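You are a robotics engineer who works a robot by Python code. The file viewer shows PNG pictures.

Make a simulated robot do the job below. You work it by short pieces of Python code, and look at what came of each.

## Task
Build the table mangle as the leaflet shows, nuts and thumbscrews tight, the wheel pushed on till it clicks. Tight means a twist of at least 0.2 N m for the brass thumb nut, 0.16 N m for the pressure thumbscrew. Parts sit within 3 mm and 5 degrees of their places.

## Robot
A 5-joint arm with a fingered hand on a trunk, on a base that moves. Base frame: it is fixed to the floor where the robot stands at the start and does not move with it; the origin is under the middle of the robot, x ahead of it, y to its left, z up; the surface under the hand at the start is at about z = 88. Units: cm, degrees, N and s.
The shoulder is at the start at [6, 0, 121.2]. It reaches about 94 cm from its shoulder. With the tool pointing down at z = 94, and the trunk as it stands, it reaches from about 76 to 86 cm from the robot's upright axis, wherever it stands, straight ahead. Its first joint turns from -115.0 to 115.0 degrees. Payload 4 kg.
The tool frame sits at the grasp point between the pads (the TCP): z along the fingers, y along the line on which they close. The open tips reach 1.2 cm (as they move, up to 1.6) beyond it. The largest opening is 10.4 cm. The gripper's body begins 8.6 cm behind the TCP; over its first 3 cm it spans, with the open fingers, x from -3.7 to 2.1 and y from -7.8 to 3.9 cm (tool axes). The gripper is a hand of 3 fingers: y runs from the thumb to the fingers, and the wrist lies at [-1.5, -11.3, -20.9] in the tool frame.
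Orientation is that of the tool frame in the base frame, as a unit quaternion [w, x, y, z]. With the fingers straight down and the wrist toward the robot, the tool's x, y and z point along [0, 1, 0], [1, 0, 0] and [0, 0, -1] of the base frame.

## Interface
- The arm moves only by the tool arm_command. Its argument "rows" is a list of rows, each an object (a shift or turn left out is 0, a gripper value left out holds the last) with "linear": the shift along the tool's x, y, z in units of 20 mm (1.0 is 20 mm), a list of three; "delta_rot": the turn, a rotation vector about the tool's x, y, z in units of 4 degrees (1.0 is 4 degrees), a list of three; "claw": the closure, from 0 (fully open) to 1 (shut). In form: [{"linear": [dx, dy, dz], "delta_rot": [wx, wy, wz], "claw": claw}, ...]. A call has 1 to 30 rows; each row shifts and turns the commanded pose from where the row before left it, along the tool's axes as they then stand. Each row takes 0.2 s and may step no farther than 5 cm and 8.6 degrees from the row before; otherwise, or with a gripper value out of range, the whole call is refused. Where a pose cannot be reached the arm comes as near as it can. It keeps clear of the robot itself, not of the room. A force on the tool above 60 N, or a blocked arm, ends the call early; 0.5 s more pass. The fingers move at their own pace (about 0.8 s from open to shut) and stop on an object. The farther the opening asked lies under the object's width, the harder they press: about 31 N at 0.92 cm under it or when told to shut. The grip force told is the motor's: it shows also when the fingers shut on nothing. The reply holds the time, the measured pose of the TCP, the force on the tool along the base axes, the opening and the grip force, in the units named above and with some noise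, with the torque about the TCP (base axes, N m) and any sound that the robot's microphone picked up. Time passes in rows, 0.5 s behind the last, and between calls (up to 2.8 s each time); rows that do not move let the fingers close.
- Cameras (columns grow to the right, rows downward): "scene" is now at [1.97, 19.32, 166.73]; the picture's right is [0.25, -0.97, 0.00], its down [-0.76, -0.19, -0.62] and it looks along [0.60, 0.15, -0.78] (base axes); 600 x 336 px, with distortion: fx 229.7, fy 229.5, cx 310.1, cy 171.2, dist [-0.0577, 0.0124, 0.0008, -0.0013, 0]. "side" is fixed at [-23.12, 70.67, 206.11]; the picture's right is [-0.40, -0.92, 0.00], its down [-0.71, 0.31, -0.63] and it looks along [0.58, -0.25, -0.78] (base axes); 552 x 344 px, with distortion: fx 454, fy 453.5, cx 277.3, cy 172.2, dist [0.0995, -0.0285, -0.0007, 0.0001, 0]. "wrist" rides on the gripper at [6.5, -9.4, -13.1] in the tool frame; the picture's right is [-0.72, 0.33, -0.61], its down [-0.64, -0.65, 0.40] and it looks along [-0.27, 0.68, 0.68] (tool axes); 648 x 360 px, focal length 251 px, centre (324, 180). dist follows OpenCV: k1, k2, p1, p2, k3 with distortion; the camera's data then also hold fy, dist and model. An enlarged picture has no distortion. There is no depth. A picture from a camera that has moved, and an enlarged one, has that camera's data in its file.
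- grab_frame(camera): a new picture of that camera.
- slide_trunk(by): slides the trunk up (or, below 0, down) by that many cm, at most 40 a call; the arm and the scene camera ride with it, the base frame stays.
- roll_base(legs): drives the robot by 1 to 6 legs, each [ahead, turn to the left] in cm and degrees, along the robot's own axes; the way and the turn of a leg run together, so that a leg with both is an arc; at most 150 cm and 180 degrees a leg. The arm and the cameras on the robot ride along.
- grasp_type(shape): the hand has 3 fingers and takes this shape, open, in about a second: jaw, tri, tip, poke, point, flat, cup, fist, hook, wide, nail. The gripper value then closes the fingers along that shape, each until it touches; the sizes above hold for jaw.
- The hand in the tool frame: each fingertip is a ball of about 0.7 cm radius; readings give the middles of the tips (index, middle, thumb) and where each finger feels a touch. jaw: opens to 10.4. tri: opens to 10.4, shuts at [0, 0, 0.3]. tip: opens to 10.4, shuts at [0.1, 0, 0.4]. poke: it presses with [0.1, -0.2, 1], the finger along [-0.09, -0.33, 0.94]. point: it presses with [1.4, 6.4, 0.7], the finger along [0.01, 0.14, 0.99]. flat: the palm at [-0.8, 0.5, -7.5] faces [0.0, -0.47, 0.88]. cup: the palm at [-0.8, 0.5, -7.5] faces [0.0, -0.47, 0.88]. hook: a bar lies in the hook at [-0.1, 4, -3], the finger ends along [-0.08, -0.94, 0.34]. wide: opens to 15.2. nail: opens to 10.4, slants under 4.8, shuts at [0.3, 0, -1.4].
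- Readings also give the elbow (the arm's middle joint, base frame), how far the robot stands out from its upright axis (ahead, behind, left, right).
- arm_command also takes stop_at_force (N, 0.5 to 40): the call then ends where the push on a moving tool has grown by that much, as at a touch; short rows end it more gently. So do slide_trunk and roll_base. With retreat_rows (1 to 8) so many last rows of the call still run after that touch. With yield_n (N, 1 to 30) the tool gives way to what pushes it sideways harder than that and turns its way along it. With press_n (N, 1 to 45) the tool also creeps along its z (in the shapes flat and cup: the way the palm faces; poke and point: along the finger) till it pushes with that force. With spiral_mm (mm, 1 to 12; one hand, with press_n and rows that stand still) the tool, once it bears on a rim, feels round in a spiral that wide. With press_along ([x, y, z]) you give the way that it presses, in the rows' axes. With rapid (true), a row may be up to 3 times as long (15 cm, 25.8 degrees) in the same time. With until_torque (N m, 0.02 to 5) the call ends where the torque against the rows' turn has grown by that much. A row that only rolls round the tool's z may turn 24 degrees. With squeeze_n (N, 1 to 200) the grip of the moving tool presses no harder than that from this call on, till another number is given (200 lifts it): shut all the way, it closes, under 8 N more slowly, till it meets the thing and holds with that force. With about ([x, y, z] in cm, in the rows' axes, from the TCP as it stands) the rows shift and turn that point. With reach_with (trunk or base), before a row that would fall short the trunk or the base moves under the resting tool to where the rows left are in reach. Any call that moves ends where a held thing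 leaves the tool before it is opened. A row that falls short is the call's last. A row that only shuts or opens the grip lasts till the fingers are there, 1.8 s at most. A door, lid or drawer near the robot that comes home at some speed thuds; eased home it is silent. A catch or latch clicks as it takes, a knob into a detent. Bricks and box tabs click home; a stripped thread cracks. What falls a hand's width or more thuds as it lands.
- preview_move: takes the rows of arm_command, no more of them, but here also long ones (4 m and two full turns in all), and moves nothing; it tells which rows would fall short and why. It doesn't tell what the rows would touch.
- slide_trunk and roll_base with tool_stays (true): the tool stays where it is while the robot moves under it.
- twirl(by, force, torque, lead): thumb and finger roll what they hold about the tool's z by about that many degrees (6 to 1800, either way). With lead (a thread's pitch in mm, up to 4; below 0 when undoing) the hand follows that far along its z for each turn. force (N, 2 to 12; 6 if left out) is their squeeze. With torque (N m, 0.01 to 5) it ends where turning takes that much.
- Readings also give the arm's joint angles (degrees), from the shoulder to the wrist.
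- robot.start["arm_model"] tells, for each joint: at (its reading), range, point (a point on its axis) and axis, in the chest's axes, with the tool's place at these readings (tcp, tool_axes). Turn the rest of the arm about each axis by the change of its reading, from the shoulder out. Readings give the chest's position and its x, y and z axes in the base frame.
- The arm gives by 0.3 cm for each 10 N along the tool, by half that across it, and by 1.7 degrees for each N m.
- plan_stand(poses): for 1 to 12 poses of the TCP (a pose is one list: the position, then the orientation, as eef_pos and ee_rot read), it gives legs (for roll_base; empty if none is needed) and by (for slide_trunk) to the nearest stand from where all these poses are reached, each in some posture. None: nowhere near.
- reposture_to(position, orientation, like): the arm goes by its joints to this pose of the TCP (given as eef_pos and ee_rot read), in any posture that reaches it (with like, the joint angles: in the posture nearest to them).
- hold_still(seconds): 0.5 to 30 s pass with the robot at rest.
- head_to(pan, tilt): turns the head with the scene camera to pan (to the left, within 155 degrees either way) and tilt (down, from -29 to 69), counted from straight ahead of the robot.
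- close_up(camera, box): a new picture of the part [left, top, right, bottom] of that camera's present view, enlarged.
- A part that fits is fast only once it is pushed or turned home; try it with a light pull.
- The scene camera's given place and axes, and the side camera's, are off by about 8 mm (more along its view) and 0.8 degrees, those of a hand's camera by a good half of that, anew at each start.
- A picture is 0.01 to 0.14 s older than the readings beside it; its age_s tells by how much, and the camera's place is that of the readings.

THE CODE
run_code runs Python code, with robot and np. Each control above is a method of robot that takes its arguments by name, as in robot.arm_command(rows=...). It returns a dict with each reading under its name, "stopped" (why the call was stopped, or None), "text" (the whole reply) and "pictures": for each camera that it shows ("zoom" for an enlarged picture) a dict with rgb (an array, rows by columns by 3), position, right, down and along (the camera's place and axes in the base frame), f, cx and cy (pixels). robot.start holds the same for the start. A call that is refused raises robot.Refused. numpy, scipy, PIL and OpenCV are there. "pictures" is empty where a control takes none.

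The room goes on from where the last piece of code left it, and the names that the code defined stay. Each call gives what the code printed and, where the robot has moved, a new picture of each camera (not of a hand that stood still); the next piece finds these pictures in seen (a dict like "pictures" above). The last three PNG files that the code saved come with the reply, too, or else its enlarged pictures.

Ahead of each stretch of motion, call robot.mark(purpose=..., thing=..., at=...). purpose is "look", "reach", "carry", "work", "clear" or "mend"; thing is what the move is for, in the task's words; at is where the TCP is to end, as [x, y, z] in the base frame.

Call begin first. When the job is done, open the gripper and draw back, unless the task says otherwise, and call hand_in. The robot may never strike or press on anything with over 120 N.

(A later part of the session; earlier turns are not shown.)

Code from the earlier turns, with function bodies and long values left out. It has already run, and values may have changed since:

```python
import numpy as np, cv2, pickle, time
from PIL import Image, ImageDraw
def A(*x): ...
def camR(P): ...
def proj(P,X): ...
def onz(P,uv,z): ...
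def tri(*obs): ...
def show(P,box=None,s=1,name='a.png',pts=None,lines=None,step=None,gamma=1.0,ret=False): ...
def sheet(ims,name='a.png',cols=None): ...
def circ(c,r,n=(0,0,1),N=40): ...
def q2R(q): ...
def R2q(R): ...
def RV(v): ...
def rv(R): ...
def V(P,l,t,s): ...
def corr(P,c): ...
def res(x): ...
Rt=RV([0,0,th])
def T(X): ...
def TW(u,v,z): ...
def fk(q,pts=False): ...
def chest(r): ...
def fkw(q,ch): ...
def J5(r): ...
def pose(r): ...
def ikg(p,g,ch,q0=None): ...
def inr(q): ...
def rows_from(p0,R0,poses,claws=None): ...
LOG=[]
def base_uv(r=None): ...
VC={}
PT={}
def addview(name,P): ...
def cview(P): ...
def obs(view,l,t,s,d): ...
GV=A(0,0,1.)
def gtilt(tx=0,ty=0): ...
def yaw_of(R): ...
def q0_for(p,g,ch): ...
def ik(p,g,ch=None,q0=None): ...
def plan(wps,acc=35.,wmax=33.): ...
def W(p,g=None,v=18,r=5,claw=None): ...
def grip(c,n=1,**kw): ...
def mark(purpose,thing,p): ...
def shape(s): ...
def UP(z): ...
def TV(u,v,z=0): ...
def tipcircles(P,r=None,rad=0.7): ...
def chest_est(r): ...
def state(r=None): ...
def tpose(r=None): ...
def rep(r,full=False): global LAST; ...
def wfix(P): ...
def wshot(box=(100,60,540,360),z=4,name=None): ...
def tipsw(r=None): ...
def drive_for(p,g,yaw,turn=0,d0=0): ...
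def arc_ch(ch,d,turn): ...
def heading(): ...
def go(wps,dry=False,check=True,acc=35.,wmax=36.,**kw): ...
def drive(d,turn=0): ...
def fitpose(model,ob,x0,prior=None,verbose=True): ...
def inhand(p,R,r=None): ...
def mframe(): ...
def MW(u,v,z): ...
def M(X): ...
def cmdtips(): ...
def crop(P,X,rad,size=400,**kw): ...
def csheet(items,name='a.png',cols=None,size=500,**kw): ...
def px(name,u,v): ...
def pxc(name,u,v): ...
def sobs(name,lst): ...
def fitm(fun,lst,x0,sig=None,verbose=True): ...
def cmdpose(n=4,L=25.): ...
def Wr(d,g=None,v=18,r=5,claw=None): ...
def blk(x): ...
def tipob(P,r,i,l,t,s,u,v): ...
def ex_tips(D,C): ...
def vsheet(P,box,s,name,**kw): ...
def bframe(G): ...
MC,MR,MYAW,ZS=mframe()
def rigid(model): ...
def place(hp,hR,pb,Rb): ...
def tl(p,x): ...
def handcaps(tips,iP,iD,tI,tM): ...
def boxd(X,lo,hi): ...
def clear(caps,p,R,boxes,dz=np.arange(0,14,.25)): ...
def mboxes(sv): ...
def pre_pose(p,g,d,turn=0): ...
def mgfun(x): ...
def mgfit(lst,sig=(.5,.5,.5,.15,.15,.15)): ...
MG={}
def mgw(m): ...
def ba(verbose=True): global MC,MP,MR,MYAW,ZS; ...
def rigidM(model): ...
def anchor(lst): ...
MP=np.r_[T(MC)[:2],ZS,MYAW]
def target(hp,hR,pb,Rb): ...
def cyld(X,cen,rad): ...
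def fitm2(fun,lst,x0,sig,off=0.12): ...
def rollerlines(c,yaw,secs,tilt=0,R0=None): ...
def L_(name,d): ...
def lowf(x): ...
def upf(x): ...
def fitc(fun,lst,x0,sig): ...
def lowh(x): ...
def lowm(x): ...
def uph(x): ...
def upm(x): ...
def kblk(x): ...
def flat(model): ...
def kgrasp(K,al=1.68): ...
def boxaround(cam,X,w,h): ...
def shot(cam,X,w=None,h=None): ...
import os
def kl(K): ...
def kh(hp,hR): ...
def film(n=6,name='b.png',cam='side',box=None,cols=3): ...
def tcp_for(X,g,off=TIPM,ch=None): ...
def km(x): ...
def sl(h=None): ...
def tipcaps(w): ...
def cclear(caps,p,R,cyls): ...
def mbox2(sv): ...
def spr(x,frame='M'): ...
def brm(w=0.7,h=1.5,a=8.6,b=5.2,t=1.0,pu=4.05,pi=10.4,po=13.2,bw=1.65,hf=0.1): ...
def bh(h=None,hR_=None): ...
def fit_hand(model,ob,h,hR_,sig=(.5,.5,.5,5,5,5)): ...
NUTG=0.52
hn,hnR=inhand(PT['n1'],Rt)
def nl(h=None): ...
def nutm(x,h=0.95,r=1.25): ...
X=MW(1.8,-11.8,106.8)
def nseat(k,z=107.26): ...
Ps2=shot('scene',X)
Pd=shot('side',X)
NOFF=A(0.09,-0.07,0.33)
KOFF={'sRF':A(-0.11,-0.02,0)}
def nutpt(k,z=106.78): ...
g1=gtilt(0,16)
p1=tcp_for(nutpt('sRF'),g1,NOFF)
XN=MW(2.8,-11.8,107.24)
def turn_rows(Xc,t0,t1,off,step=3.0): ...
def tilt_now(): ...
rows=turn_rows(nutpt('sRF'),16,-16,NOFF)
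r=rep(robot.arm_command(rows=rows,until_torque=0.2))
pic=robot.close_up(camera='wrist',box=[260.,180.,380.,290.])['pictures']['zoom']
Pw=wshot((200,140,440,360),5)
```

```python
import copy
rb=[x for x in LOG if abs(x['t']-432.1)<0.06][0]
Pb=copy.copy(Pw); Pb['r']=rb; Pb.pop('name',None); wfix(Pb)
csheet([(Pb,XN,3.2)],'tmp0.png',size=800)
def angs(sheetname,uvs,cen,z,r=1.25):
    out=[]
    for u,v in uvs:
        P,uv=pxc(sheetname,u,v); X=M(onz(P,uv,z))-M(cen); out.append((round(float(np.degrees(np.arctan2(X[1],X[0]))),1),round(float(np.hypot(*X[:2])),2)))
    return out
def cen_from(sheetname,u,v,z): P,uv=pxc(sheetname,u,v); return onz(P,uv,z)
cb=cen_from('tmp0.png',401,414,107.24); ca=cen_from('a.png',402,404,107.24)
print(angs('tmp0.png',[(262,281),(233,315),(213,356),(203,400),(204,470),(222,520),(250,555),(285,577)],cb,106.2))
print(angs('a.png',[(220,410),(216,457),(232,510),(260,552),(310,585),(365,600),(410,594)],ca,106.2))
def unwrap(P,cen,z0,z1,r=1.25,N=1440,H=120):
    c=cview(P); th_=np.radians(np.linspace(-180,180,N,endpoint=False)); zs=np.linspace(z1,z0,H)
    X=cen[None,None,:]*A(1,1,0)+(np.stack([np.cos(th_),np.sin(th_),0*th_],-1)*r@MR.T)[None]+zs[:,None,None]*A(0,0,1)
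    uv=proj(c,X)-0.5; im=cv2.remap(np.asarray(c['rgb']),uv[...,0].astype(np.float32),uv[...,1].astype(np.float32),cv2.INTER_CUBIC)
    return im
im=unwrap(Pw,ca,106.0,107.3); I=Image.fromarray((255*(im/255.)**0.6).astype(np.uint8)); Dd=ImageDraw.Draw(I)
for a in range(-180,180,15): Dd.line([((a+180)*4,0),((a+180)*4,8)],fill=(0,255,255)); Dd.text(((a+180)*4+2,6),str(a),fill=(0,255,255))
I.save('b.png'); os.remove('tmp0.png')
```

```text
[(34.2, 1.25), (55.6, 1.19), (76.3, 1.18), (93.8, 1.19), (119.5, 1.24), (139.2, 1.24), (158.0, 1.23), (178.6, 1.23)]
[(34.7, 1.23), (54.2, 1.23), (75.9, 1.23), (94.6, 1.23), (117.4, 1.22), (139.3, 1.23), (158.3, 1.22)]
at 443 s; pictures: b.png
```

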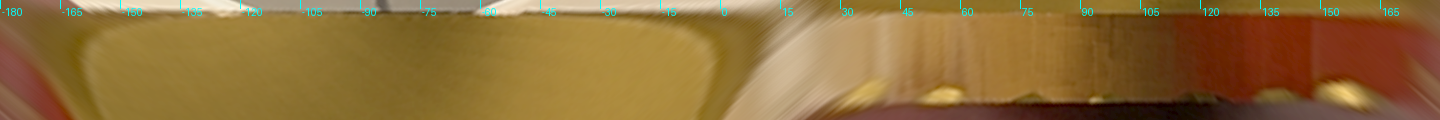

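```python
Xb2=TW(58,13.8,90.3); Xb1=TW(59,41.9,90.3)
Sb2=addview('Sb2',shot('scene',Xb2,w=120,h=80)); Db2=addview('Db2',shot('side',Xb2,w=110,h=90)); Sb1=addview('Sb1',shot('scene',Xb1,w=130,h=80)); Db1=addview('Db1',shot('side',Xb1,w=120,h=100))
print({k:T(v) for k,v in PT.items() if k[0]=='b' and k[1] in '12'})
pp_=[v for k,v in PT.items() if (k[0]=='b' and k[1] in '12') or k in('n2','n3','n4','ts1','ts2')]
csheet([(Sb2,Xb2,15),(Db2,Xb2,15)],'a.png',cols=2,size=950,gamma=0.8,pts=pp_)
csheet([(Sb1,Xb1,15),(Db1,Xb1,15)],'b.png',cols=2,size=950,gamma=0.8,pts=pp_)
```

```text
{'b1L': array([59.93, 53.67, 90.35]), 'b1R': array([60.04, 30.07, 90.34]), 'b2L': array([57.22, 25.61, 90.34]), 'b2R': array([57.33,  2.01, 90.34])}
at 449 s; pictures: a.png, b.png
```

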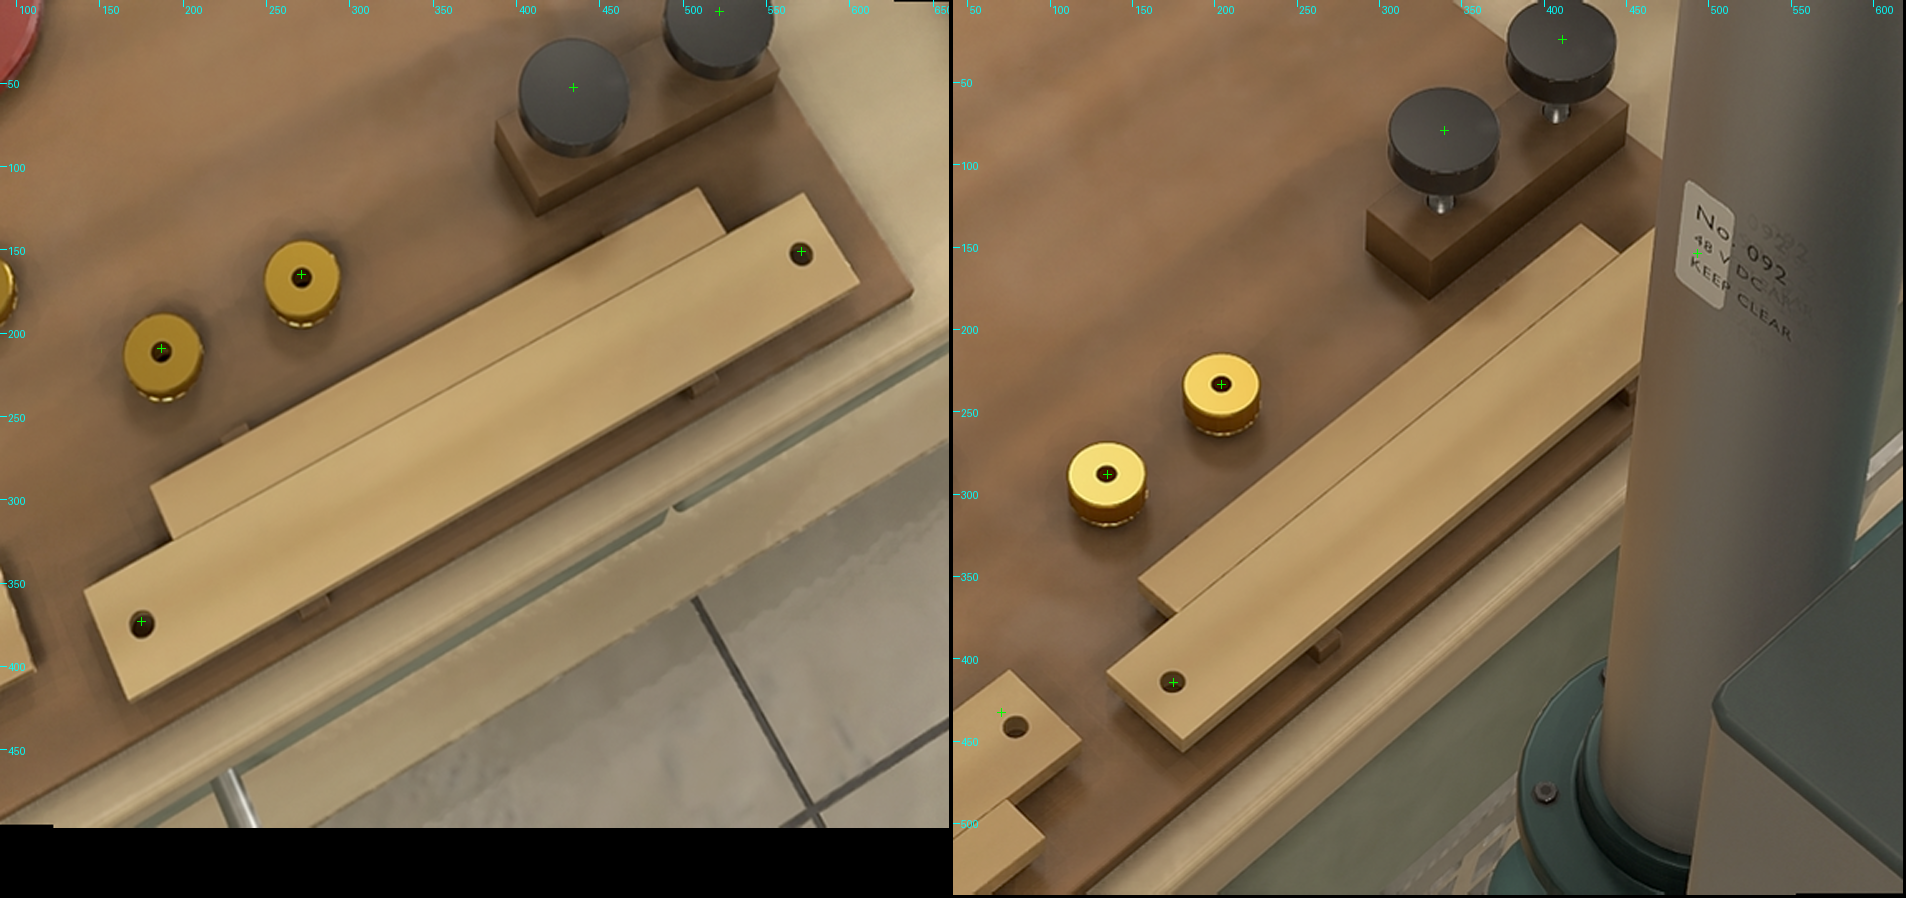

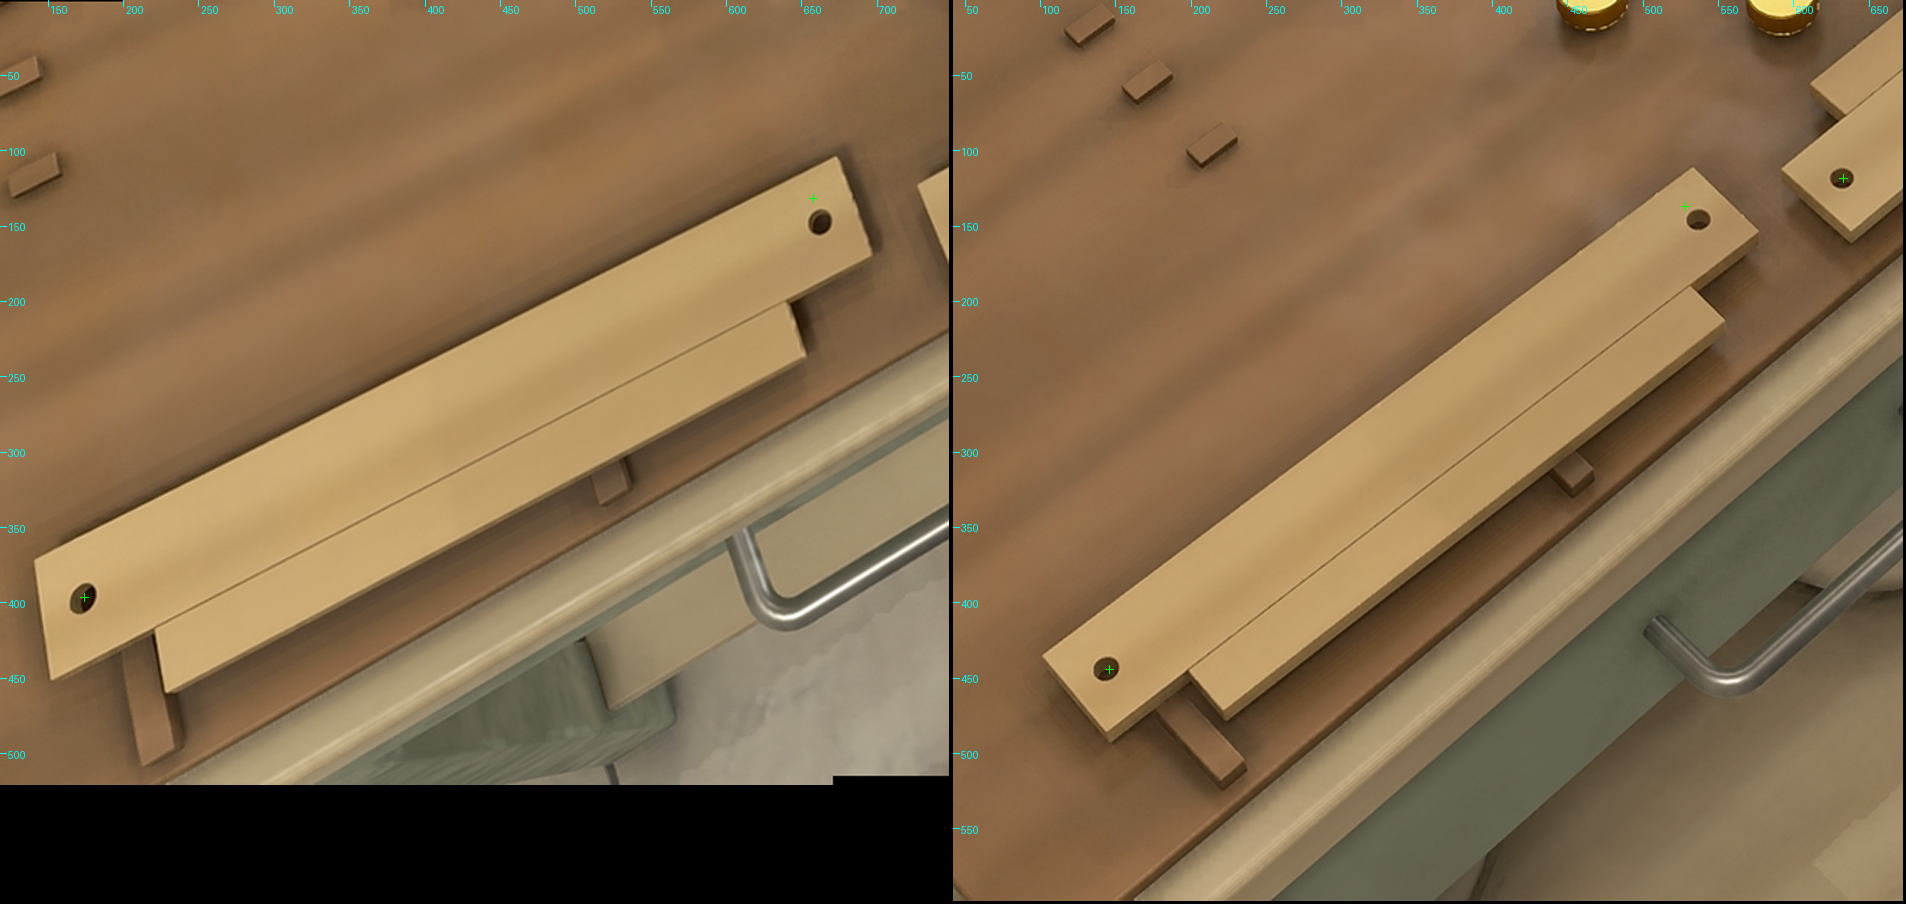

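```python
anchor([('a.png','n3',161,352),('a.png','n4',301,278),('a.png','b2L',142,624),('a.png','b2R',801,254)]); VC['Sb1']=VC['Sb2'].copy()
def bdm(w=1.7,l=13.0,tw=3.45,tl=10.0,t=0.6):
    D={}
    for s,sv in (('p',1),('m',-1)):
        D['h'+s]=A(0,sv*11.8,0); D['f'+s]=A(w,sv*l,0); D['k'+s]=A(-w,sv*l,0); D['t'+s]=A(tw,sv*tl,0); D['r'+s]=A(w,sv*tl,0)
        for k in 'fkt': D[k+'b'+s]=D[k+s]-A(0,0,t)
    return D
ob2=L_('a.png',{'hp':[(142,624),(1172,682)],'hm':(801,254),'fp':[(85,591),(1107,672)],'kp':[(130,698),(1183,738)],'kbp':(1183,751),'fm':(804,193),'km':(859,282),'tp':[(151,487),(1139,577)],'tm':[(698,187),(1581,224)],'rp':[(174,540),(1180,613)],'rm':[(727,232),(1621,253)]})
x2=fitm(lambda x:flat(bdm(*x[4:]))(x[:4]),ob2,[57.27,13.8,90.34,0.27,1.7,13,3.45,10,0.6],sig=[.3,.3,.05,1,.3,.3,.3,.3,.3])
ob1=L_('b.png',{'hm':[(83,598),(1106,669)],'hp':[(820,222),(1698,219)],'km':[(35,560),(1043,656)],'fm':[(51,679),(1110,730)],'fbm':(1111,743),'kp':[(837,157),(1693,168)],'fp':[(872,254),(1758,231)],'tm':[(166,690),(1226,709)],'tp':[(806,355),(1725,320)],'rm':[(156,628),(1189,671)],'rp':[(787,302),(1690,287)]})
x1=fitm(lambda x:flat(bdm(*x[4:]))(x[:4]),ob1,[59.6,41.9,90.34,178.5,1.7,13,3.45,10,0.6],sig=[.5,.5,.05,3,.3,.3,.3,.3,.3])
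BD=bdm(*((x1[4:]+x2[4:])/2)); B1=x1[:4]; B2=x2[:4]
```

```text
anchor scene shift(M) [ 0.03 -0.01  0.02] [0.04 0.   0.01] res [ 0.1 -0.2  0.1 -0.3 -0.2  0.2  0.1  0. ]
fit [57.3  13.79 90.33  0.32  1.67 12.97  3.45  9.97  0.71] res [ 0.1 -0.1  0.6 -0.3  0.  -0.5 -0.4 -0.2  0.3 -0.6 -0.5  0.3  0.1  0.1  0.3 -0.2 -0.6 -0.5  0.2 -0.3 -0.2 -0.5  0.   0.6 -0.   0.1  0.3 -0.3  0.2
  0.3 -0.5 -0.  -0.2  1.3  0.3  0.7]
fit [ 59.67  41.88  90.31 178.42   1.69  12.97   3.45   9.98   0.75] res [ 0.4  0.4  0.8 -0.1  0.3  0.1  0.5  0.5  0.1 -0.1  0.4 -0.4  0.5  0.7 -1.   0.8  0.4 -0.4 -0.2 -0.5  0.  -0.4 -0.1  0.7  0.8  0.4 -0.1  0.6 -1.2
  0.1 -1.3  0.2  0.1  0.  -0.4 -0.5  0.1 -0.9 -0.9 -1.  -0.1 -1.1]
at 449 s; pictures: none, as the robot has not moved
```

```python
def fetch_nut(k,name):
    pN=tcp_for(PT[k]-UP(NUTG),GV,NOFF); P0=cmdpose()[0]
    mark('reach',name,pN)
    mid=T(P0)*0.35+T(pN)*0.65
    go([W(P0+UP(4.5),v=10,r=3),W(TW(mid[0],min(mid[1],T(pN)[1]-10),111.5),GV,v=23,r=9,claw=0.685),W(pN+UP(8),GV,v=23,r=6),W(pN+UP(1.8),v=12,r=1),W(pN,v=3.5)],squeeze_n=12)
    Pw=wshot((230,160,420,340),5)
    csheet([(Pw,PT[k],3.0)],'a.png',size=700,gamma=0.7,lines=[circ(PT[k],1.2),circ(PT[k],.33)],pts=list(tipsw()))
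    P,R=tpose(); print('nut in tool',R.T@(PT[k]-P))
    return Pw
Pw=fetch_nut('n4','second brass thumb nut')
```

```text
t=458.6 tcp=[64.42 16.75 90.19] F=[0.6, -0.6, -0.3] T=[-0.02, -0.02, 0.03] w=3.36 g=0.1 q=[-89.6  38.7 130.7 -26.1  -0.1] stop=None
   err [ 0.06 -0.01  0.05] yaw -0.02 g [0.001 0.006 1.   ]
nut in tool [ 0.098 -0.126 -0.14 ]
at 459 s; pictures: scene, wrist, side, a.png
```

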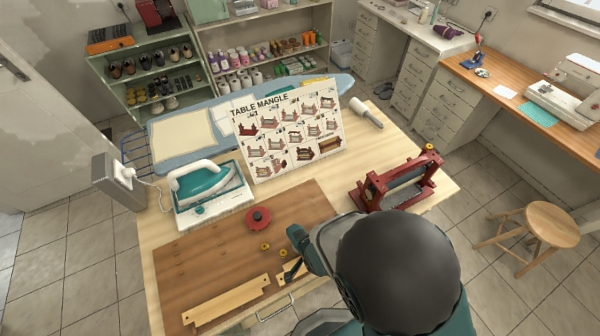

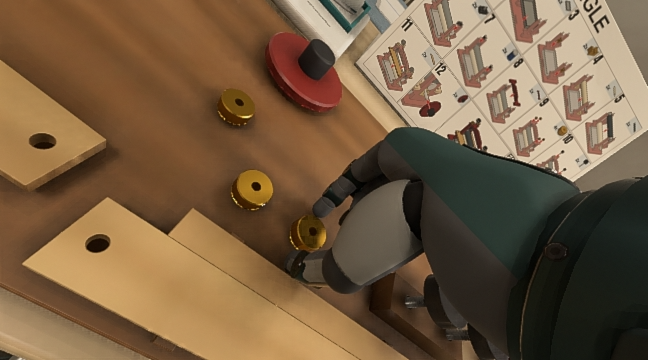

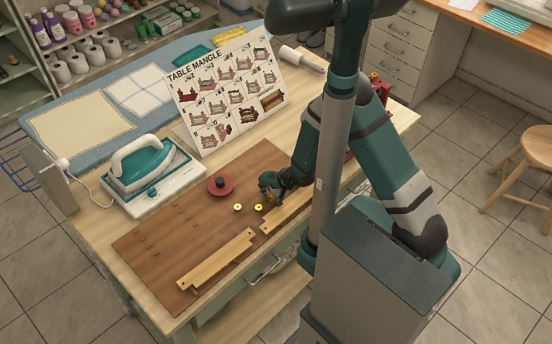

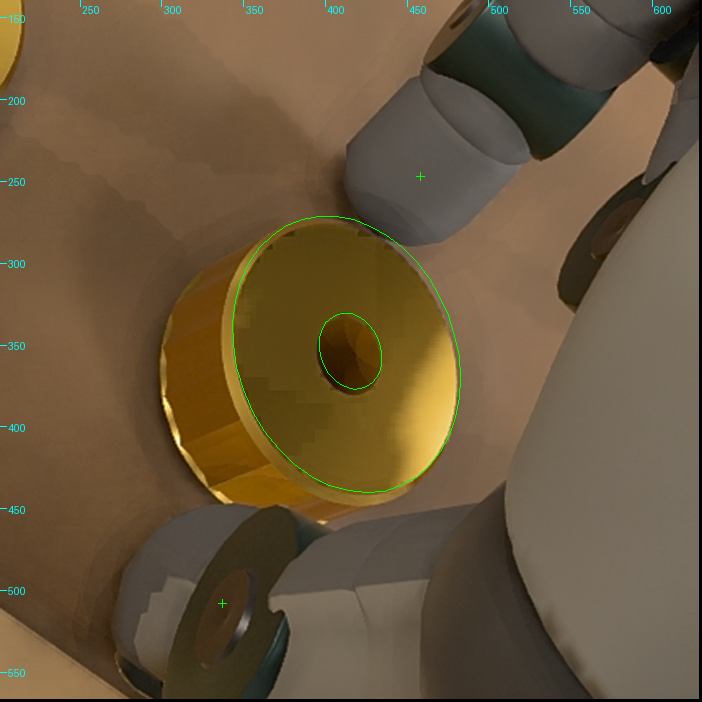

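```python
Wwh=wshot((230,10,400,140),5,name='Wwh')
def hole_uv(P,X,rad=0.62):
    c=cview(P); uv=proj(c,X); s=c['f']/((X-c['position'])@camR(c)[:,2]); h=int(rad*s)
    u0,v0=int(uv[0])-h,int(uv[1])-h; im=cv2.GaussianBlur(np.asarray(c['rgb'])[v0:v0+2*h,u0:u0+2*h].astype(np.float32),(0,0),1.2)
    gch=im[...,1]/np.maximum(im[...,0],1)*im[...,1]
    t,m=cv2.threshold(np.clip(gch*2,0,255).astype(np.uint8),0,255,cv2.THRESH_BINARY_INV+cv2.THRESH_OTSU)
    cs=max(cv2.findContours(m,cv2.RETR_EXTERNAL,cv2.CHAIN_APPROX_NONE)[0],key=cv2.contourArea); e=cv2.fitEllipse(cv2.convexHull(cs))
    print('   hole axes',np.round(A(e[1])/s,2)); return A(u0+e[0][0]+.5,v0+e[0][1]+.5)
def carry_nut(k,st,name):
    global hn,hnR
    grip(1.0,1,squeeze_n=12)
    Pw=wshot((260,180,380,290),5); Xn=onz(cview(Pw),hole_uv(Pw,PT[k]),PT[k][2]); print('moved',T(Xn-PT[k]))
    if np.linalg.norm(Xn-PT[k])>0.25: Xn=PT[k]
    hn,hnR=inhand(Xn,Rt); print(hn)
    pH=tcp_for(nutpt(st,108.8),GV,hn); P0=cmdpose()[0]
    mark('carry',name,pH-UP(1.2))
    mid=T(P0)*0.6+T(pH)*0.4
    go([W(P0+UP(9),v=16,r=7),W(TW(mid[0],max(mid[1],-5),111.5),v=23,r=9),W(pH+UP(3),v=23,r=2.5),W(pH,v=6)])
    X=nutpt(st,107.2)
    Pw=wshot((160,120,440,360),4.5); Ps2=shot('scene',X); Pd=shot('side',X); D=mgw(MP)
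    csheet([(Pw,X,5.5),(Ps2,X,4.2),(Pd,X,4.2)],'a.png',cols=3,size=660,gamma=0.65,lines=nl()[:2],pts=[D[k] for k in D if k[0] in 'sd' and k[1]!='b'])
    return Pw
KOFF['sRN']=KOFF['sRF'].copy()
Pw=carry_nut('n4','sRN','second brass thumb nut')
```

```text
t=460.1 tcp=[64.43 16.75 90.2 ] F=[0.18, -0.05, 0.28] T=[0.01, 0.02, 0.0] w=1.91 g=11.8 q=[-89.6  38.7 130.7 -26.1  -0.1] stop=None
   | touch: [[0.08, 1.08, 0.41], -, [0.04, -1.25, 0.3]]
   hole axes [1.41 1.89]
moved [0.06 0.12 0.  ]
[ 0.223 -0.073 -0.131]
t=464.4 tcp=[ 62.46 -36.11 108.74] F=[0.5, 0.4, -0.7] T=[0.02, 0.01, 0.0] w=1.91 g=11.9 q=[-38.7  38.5  83.8  20.6   0.1] stop=None
   | touch: [[-0.05, 1.15, 0.45], -, [0.01, -1.27, 0.3]]
   err [-0.05 -0.01  0.07] yaw -51.08 g [-0.001 -0.002  1.   ]
at 464 s; pictures: scene, wrist, side, a.png
```

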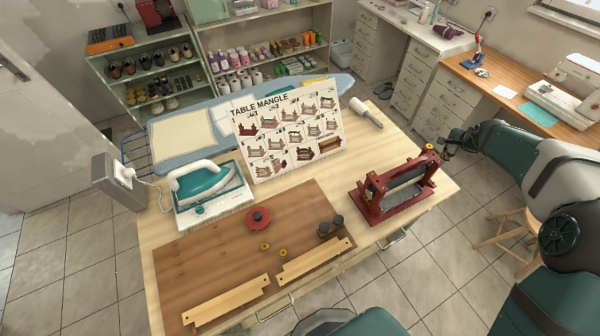

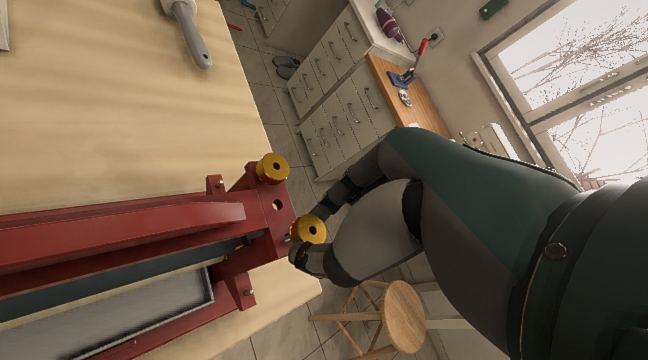

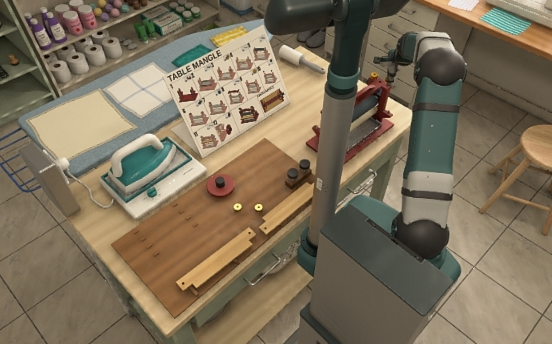

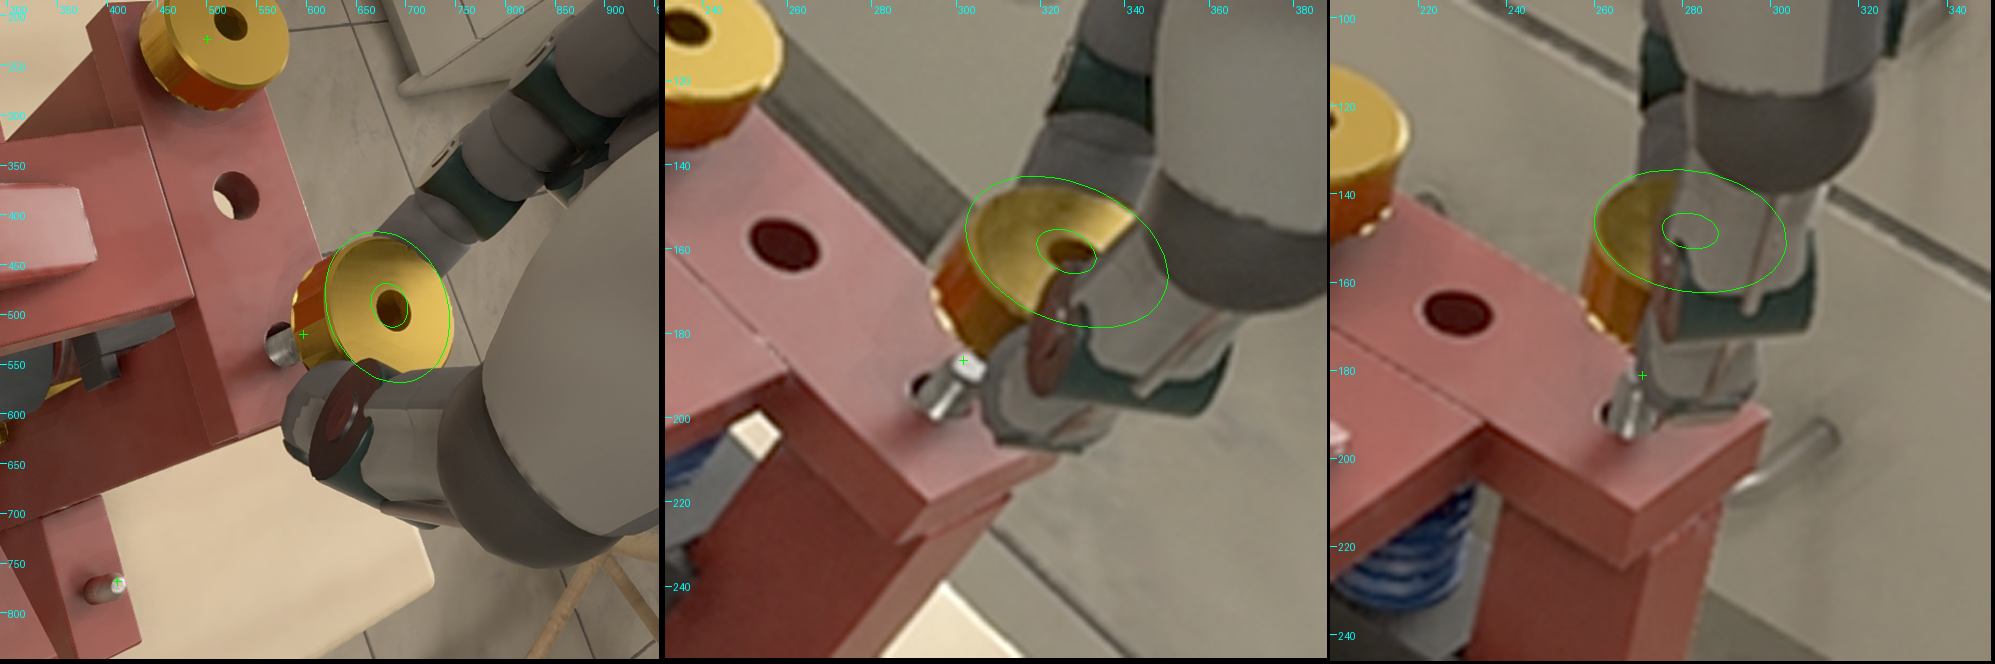

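```python
for k in ('RF','RN','LF','LN'):
    PT['nt'+k]=MW(*MG['s'+k][:2],107.24); PT['sp_'+k]=MW(*MG['s'+k][:2],105.64)
def nut_fix(st,uv,anch):
    """uv: hole centre in the wrist tile; returns true offset of the nut from the stud, updates hn"""
    global hn
    P_,px_=px('a.png',*uv); VC.pop(P_.get('name'),None); P,R=tpose(); zt=(P+R@hn)[2]
    Xk=onz(cview(P_),px_,zt); hn=R.T@(Xk-P)
    anchor(anch); Xt=onz(cview(P_),px_,zt+(camR(P_)@VC[P_['name']][:3])[2])
    KOFF[st]=(M(Xk)-M(Xt))*A(1,1,0); e=(M(Xt)-MG[st])*A(1,1,0); print('hn',hn,'KOFF',KOFF[st],'offset',e); return e
def nut_down(st,e):
    Pc=cmdpose()[0]; P,R=tpose(); z=(P+R@hn)[2]
    go([W(Pc-MR@e-UP(0.5),v=2.5,r=0.2),W(Pc-MR@e-UP(z-107.25),v=1.2)],stop_at_force=4)
    P,R=tpose(); t=M(P+R@hn)-KOFF[st]; print('nut top',t); return t
e=nut_fix('sRN',(393,310),[('a.png','ntRF',231,24),('a.png','dRN',118,585),('a.png','sp_RN',281,347),('a.png','tRNr',141,641)])
t=nut_down('sRN',e)
```

```text
anchor wrist shift(M) [ 0.05  0.01 -0.02] [ 0.02  0.01 -0.02] res [-0.5 -0.3  0.2 -0.5 -0.3  0.5  0.7  0.1]
hn [ 0.13  -0.107 -0.131] KOFF [-0.05 -0.01  0.  ] offset [-0.2  -0.06  0.  ]
t=466.6 tcp=[ 62.7  -36.02 107.42] F=[-1.6, -0.8, 2.3] T=[-0.02, -0.02, -0.01] w=1.91 g=12.0 q=[-38.9  39.7  84.1  19.1   0.2] stop=stopped in row 7: the force on the tool changed by as much as was asked; the commanded pose now lies on the row's line, as far along as the tool got
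   | touch: [[-0.02, 1.02, 0.44], -, [0.06, -1.26, 0.29]]
   | stopped in row 7: the force on the tool changed by as much as was asked; the commanded pose now lies on the row's line, as far along as the tool got
   err [-0.01 -0.03  0.28] yaw -50.96 g [-0.002 -0.002  1.   ]
nut top [ -2.76 -11.76 107.55]
at 467 s; pictures: scene, wrist, side
```

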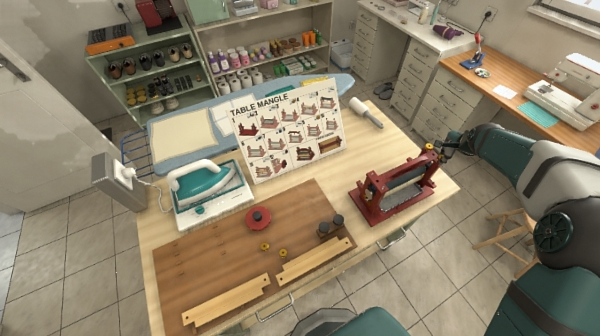

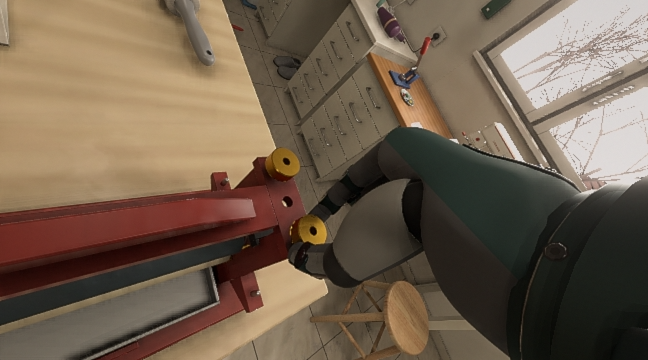

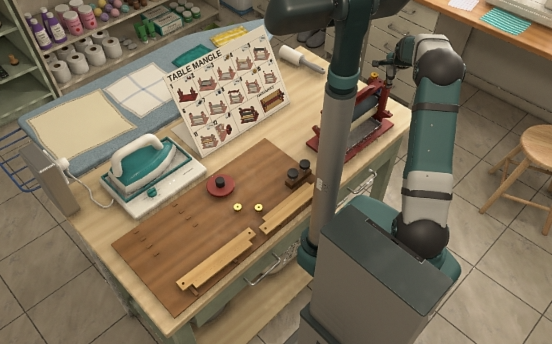

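```python
def run_down(name,by=1200,force=10,torque=0.1,lead=1.0,opn=0.685):
    mark('work',name,tpose()[0]-UP(0.3))
    r=rep(robot.twirl(by=by,force=force,torque=torque,lead=lead))
    if 'wrist' in str(r['stopped']): grip(opn,1)
    print(M(tpose()[0]),r['fingertips']); return r
r=run_down('second brass thumb nut')
X=MW(-2.8,-11.8,107)
Pw=wshot((200,140,440,360),5); Ps2=shot('scene',X); Pd=shot('side',X)
csheet([(Pw,X,3.0),(Ps2,X,3.6),(Pd,X,3.6)],'a.png',cols=3,size=660,gamma=0.65,lines=nseat('sRN',107.24))
```

```text
t=512.5 tcp=[ 62.78 -36.08 107.19] F=[-0.7, 0.6, -0.9] T=[-0.01, -0.02, 0.01] w=3.05 g=0.0 q=[-38.9  40.   84.   18.8   0.2] stop=the twist at the wrist rose to the torque asked for
   | fingers rolled: 892.0
   | strokes: 23
   | stopped: the twist at the wrist rose to the torque asked for
t=513.2 tcp=[ 62.74 -36.07 107.16] F=[0.2, 0.2, 0.11] T=[0.0, -0.01, -0.01] w=3.29 g=0.0 q=[-38.9  40.   84.   18.9   0.2] stop=None
[ -2.81 -11.99 107.16] [[0.15, 1.86, 0.35], [-0.93, -0.31, -5.21], [-0.11, -2.28, 0.17]]
at 514 s; pictures: scene, wrist, side, a.png
```

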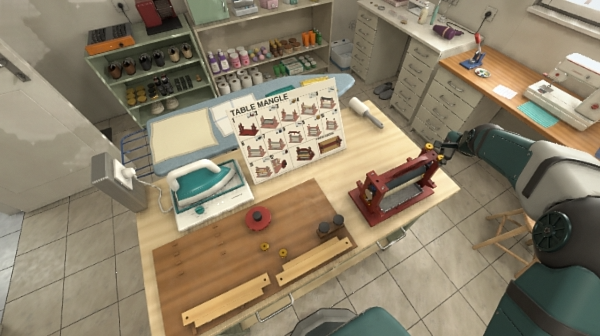

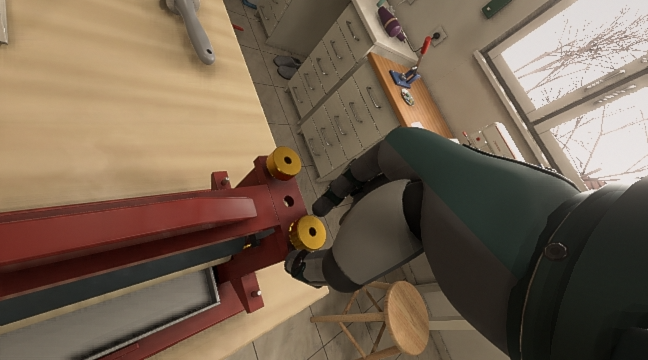

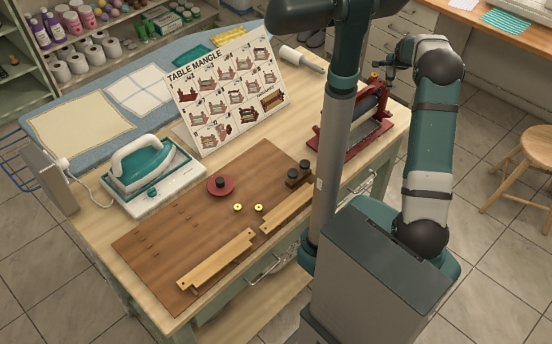

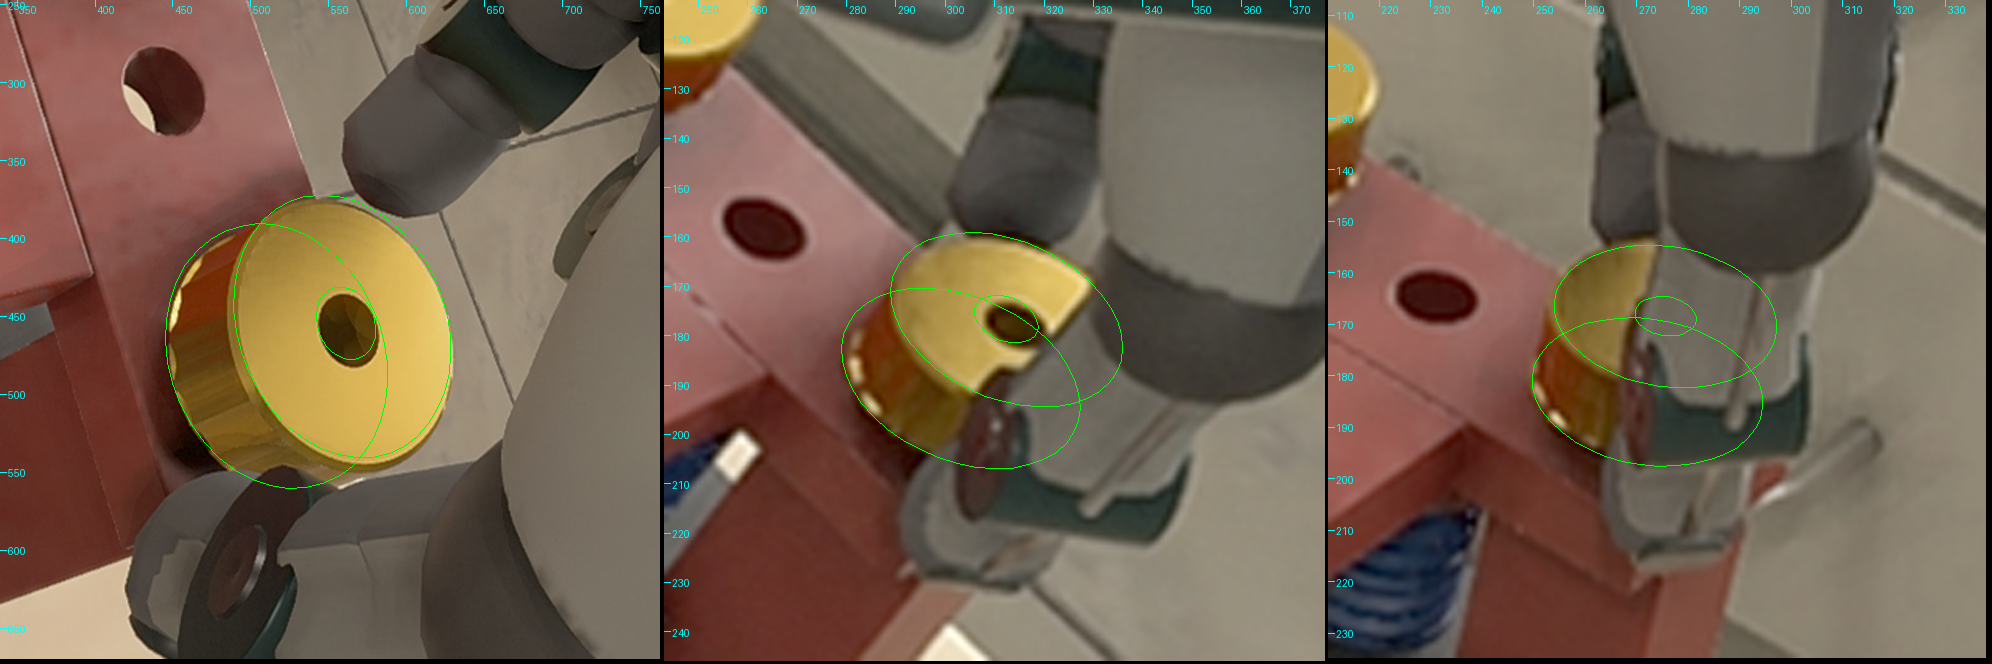

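```python
def run_down(name,by=1200,force=10,torque=0.1,lead=1.0,opn=0.685):
    mark('work',name,tpose()[0]-UP(0.3 if by>500 else 0))
    r=rep(robot.twirl(by=by,force=force,torque=torque,lead=lead))
    if 'no room' in str(r['stopped']): grip(opn,1)
    print(M(tpose()[0]),r['fingertips']); return r
Pb=Pw
r=run_down('second brass thumb nut',by=120,force=12,torque=0.23,lead=1.0)
Pw=wshot((200,140,440,360),5)
csheet([(Pb,X,2.2),(Pw,X,2.2)],'a.png',cols=2,size=800,gamma=0.65)
```

```text
t=527.4 tcp=[ 62.75 -36.08 107.07] F=[-0.38, 0.44, 0.01] T=[0.03, 0.04, -0.02] w=2.22 g=12.7 q=[-38.9  40.1  84.   18.8   0.3] stop=the wrist has no room to roll
   | touch: [[0.11, 1.01, 0.28], -, [-0.02, -1.36, 0.29]]
   | fingers rolled: 45.0
   | strokes: 2
   | stopped: the wrist has no room to roll
t=528.9 tcp=[ 62.75 -36.08 107.07] F=[-0.07, -0.03, 0.18] T=[-0.03, 0.01, 0.02] w=3.44 g=0.1 q=[-38.9  40.1  84.   18.8   0.3] stop=None
[ -2.79 -11.99 107.07] [[0.0, 1.38, 0.32], [-0.8, -0.33, -5.85], [-0.01, -1.92, 0.3]]
at 530 s; pictures: scene, wrist, side, a.png
```

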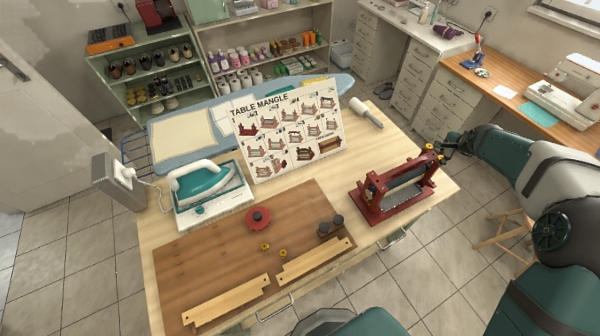

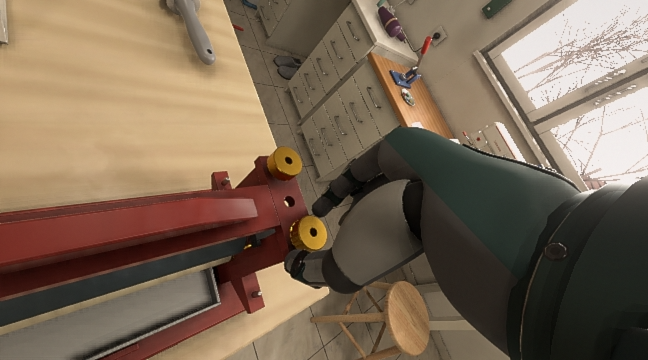

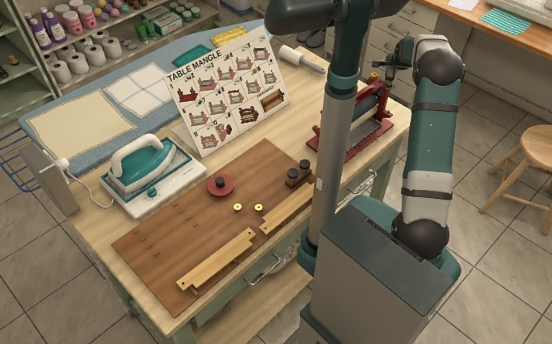

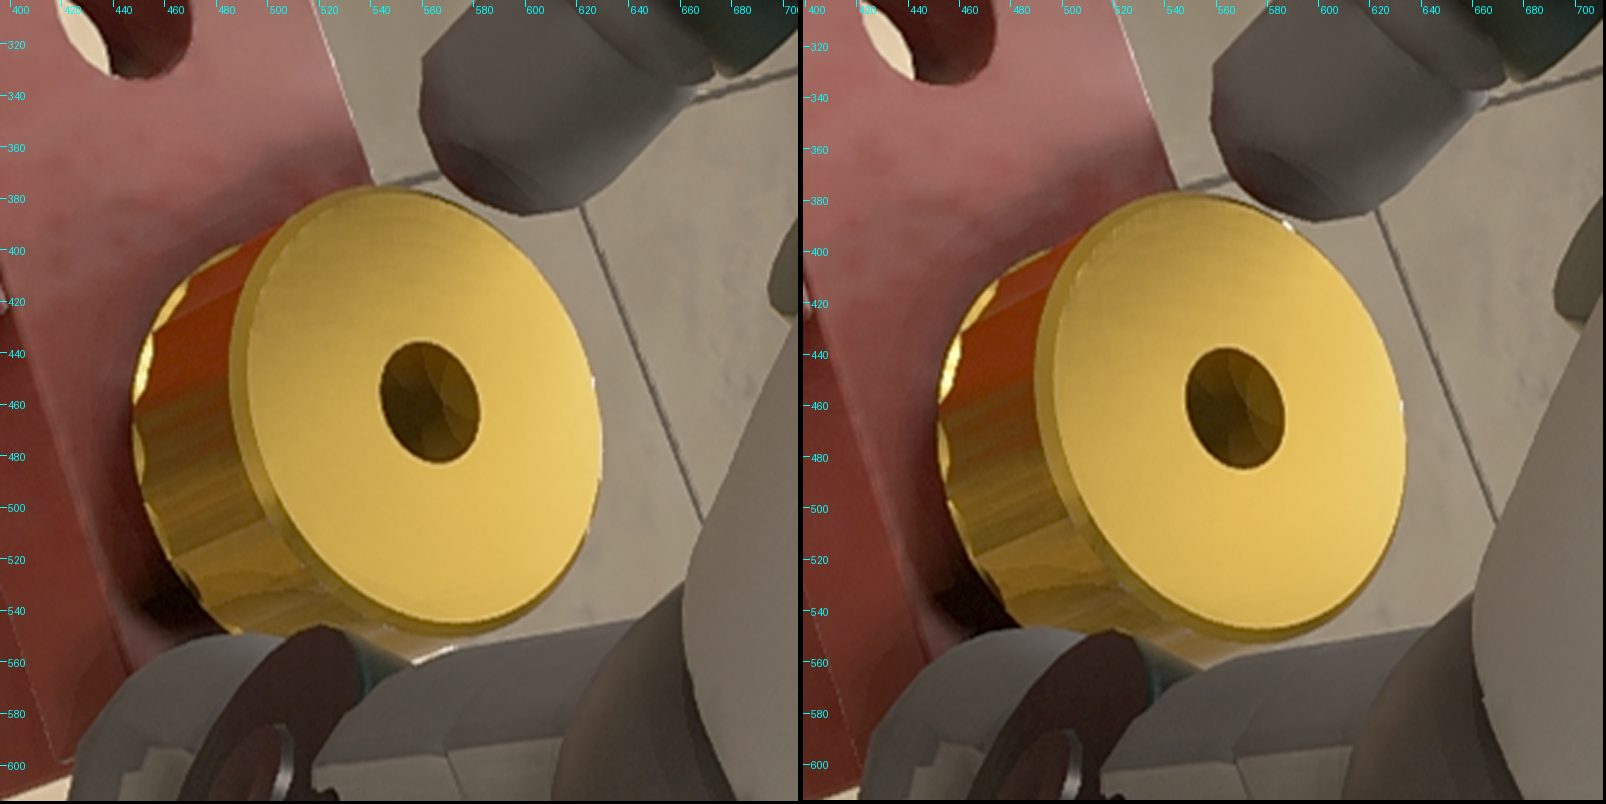

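```python
P_,px_=px('a.png',1236,407); P,R=tpose(); Xk=onz(cview(P_),px_,107.24); print('nut in tool',R.T@(Xk-P),'cmd-act',R.T@(cmdpose()[0]-P))
KOFF['sRN']=(M(Xk)-MG['sRN'])*A(1,1,0); print(KOFF['sRN'])
NOFF=A(0.0,-0.1,0.33)
def tooltq(r): R=tpose()[1]; return (R.T@A(r['ft_torque'])).round(3),(R.T@A(r['wrist_force'])).round(1)
rows=turn_rows(nutpt('sRN',106.76),0,-15,NOFF,step=5); print(len(rows),robot.preview_move(rows=rows)['text'][:40])
grip(1.0,1,squeeze_n=200); print(LAST['fingertips'],tooltq(LAST))
r=rep(robot.arm_command(rows=rows,until_torque=0.23)); print(r['fingertips'],tilt_now(),yaw_of(tpose()[1]),tooltq(r))
pic=robot.close_up(camera='wrist',box=[260.,180.,380.,290.])['pictures']['zoom']; Image.fromarray(pic['rgb']).save('b.png')
grip(0.66,1)
```

```text
nut in tool [ 0.038 -0.218 -0.172] cmd-act [ 0.021 -0.093  0.03 ]
[-0.1  0.   0. ]
3 every row is in reach
fingertips at the 
t=531.3 tcp=[ 62.75 -36.07 107.06] F=[0.2, 0.08, 0.25] T=[-0.04, -0.01, -0.04] w=2.11 g=31.2 q=[-38.9  40.1  84.   18.8   0.3] stop=None
   | touch: [[0.11, 0.9, 0.28], -, [-0.01, -1.45, 0.26]]
[[-0.03, 1.33, 0.29], [-0.8, -0.41, -4.92], [0.14, -1.96, 0.3]] (array([-0.029, -0.029,  0.04 ]), array([-0.5,  1.8, -0.2]))
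Traceback (most recent call last):
  File "code179", line 7, in <module>
    r=rep(robot.arm_command(rows=rows,until_torque=0.23)); print(r['fingertips'],tilt_now(),yaw_of(tpose()[1]),tooltq(r))
          ~~~~~~~~~~~~~~~~~^^^^^^^^^^^^^^^^^^^^^^^^^^^^^
Refused: row 1 steps farther than a row can; nothing moved
at 532 s; pictures: scene, wrist, side
```

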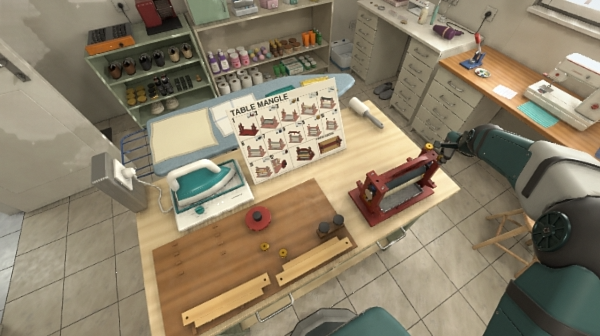

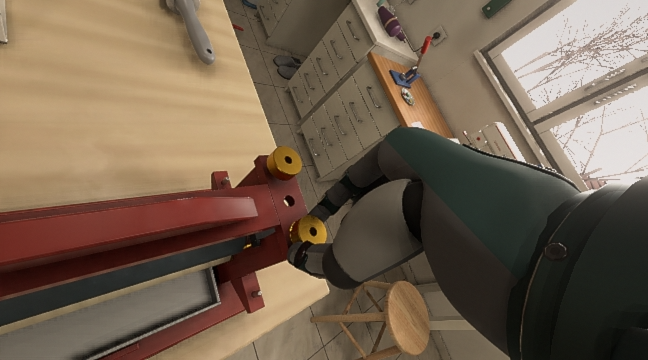

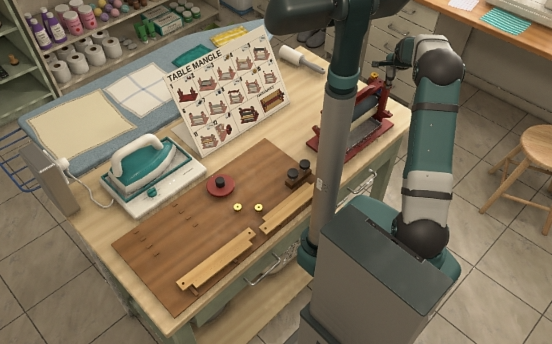

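```python
rows=turn_rows(nutpt('sRN',106.76),tilt_now(),-17,NOFF,step=4.3); print([round(np.linalg.norm(x['delta_rot'])*4,1) for x in rows])
r=rep(robot.arm_command(rows=rows,until_torque=0.23)); print(r['fingertips'],tilt_now(),yaw_of(tpose()[1]),tooltq(r))
pic=robot.close_up(camera='wrist',box=[260.,180.,380.,290.])['pictures']['zoom']; Image.fromarray(pic['rgb']).save('b.png')
grip(0.66,1)
```

```text
[np.float64(7.4), np.float64(7.2), np.float64(7.0), np.float64(6.7)]
t=536.6 tcp=[ 62.71 -35.98 107.02] F=[2.1, 2.3, 3.1] T=[0.02, 0.08, 0.12] w=1.62 g=31.2 q=[-37.7  38.2  90.   11.6  27. ] stop=None
   | touch: [[0.11, 1.01, 0.29], -, [-0.51, -1.23, 0.23]]
[[0.22, 1.26, 0.47], [-0.82, -0.22, -5.93], [-0.57, -1.67, 0.17]] -17.100754614173717 -73.23137245488567 (array([ 0.096, -0.052, -0.096]), array([ 3.8, -0.6, -2.1]))
t=539.7 tcp=[ 62.89 -35.86 107.05] F=[-0.85, -1.21, 0.48] T=[-0.03, -0.03, 0.0] w=3.56 g=0.1 q=[-37.9  38.2  89.9  11.7  26.8] stop=None
at 540 s; pictures: scene, wrist, side, b.png
```

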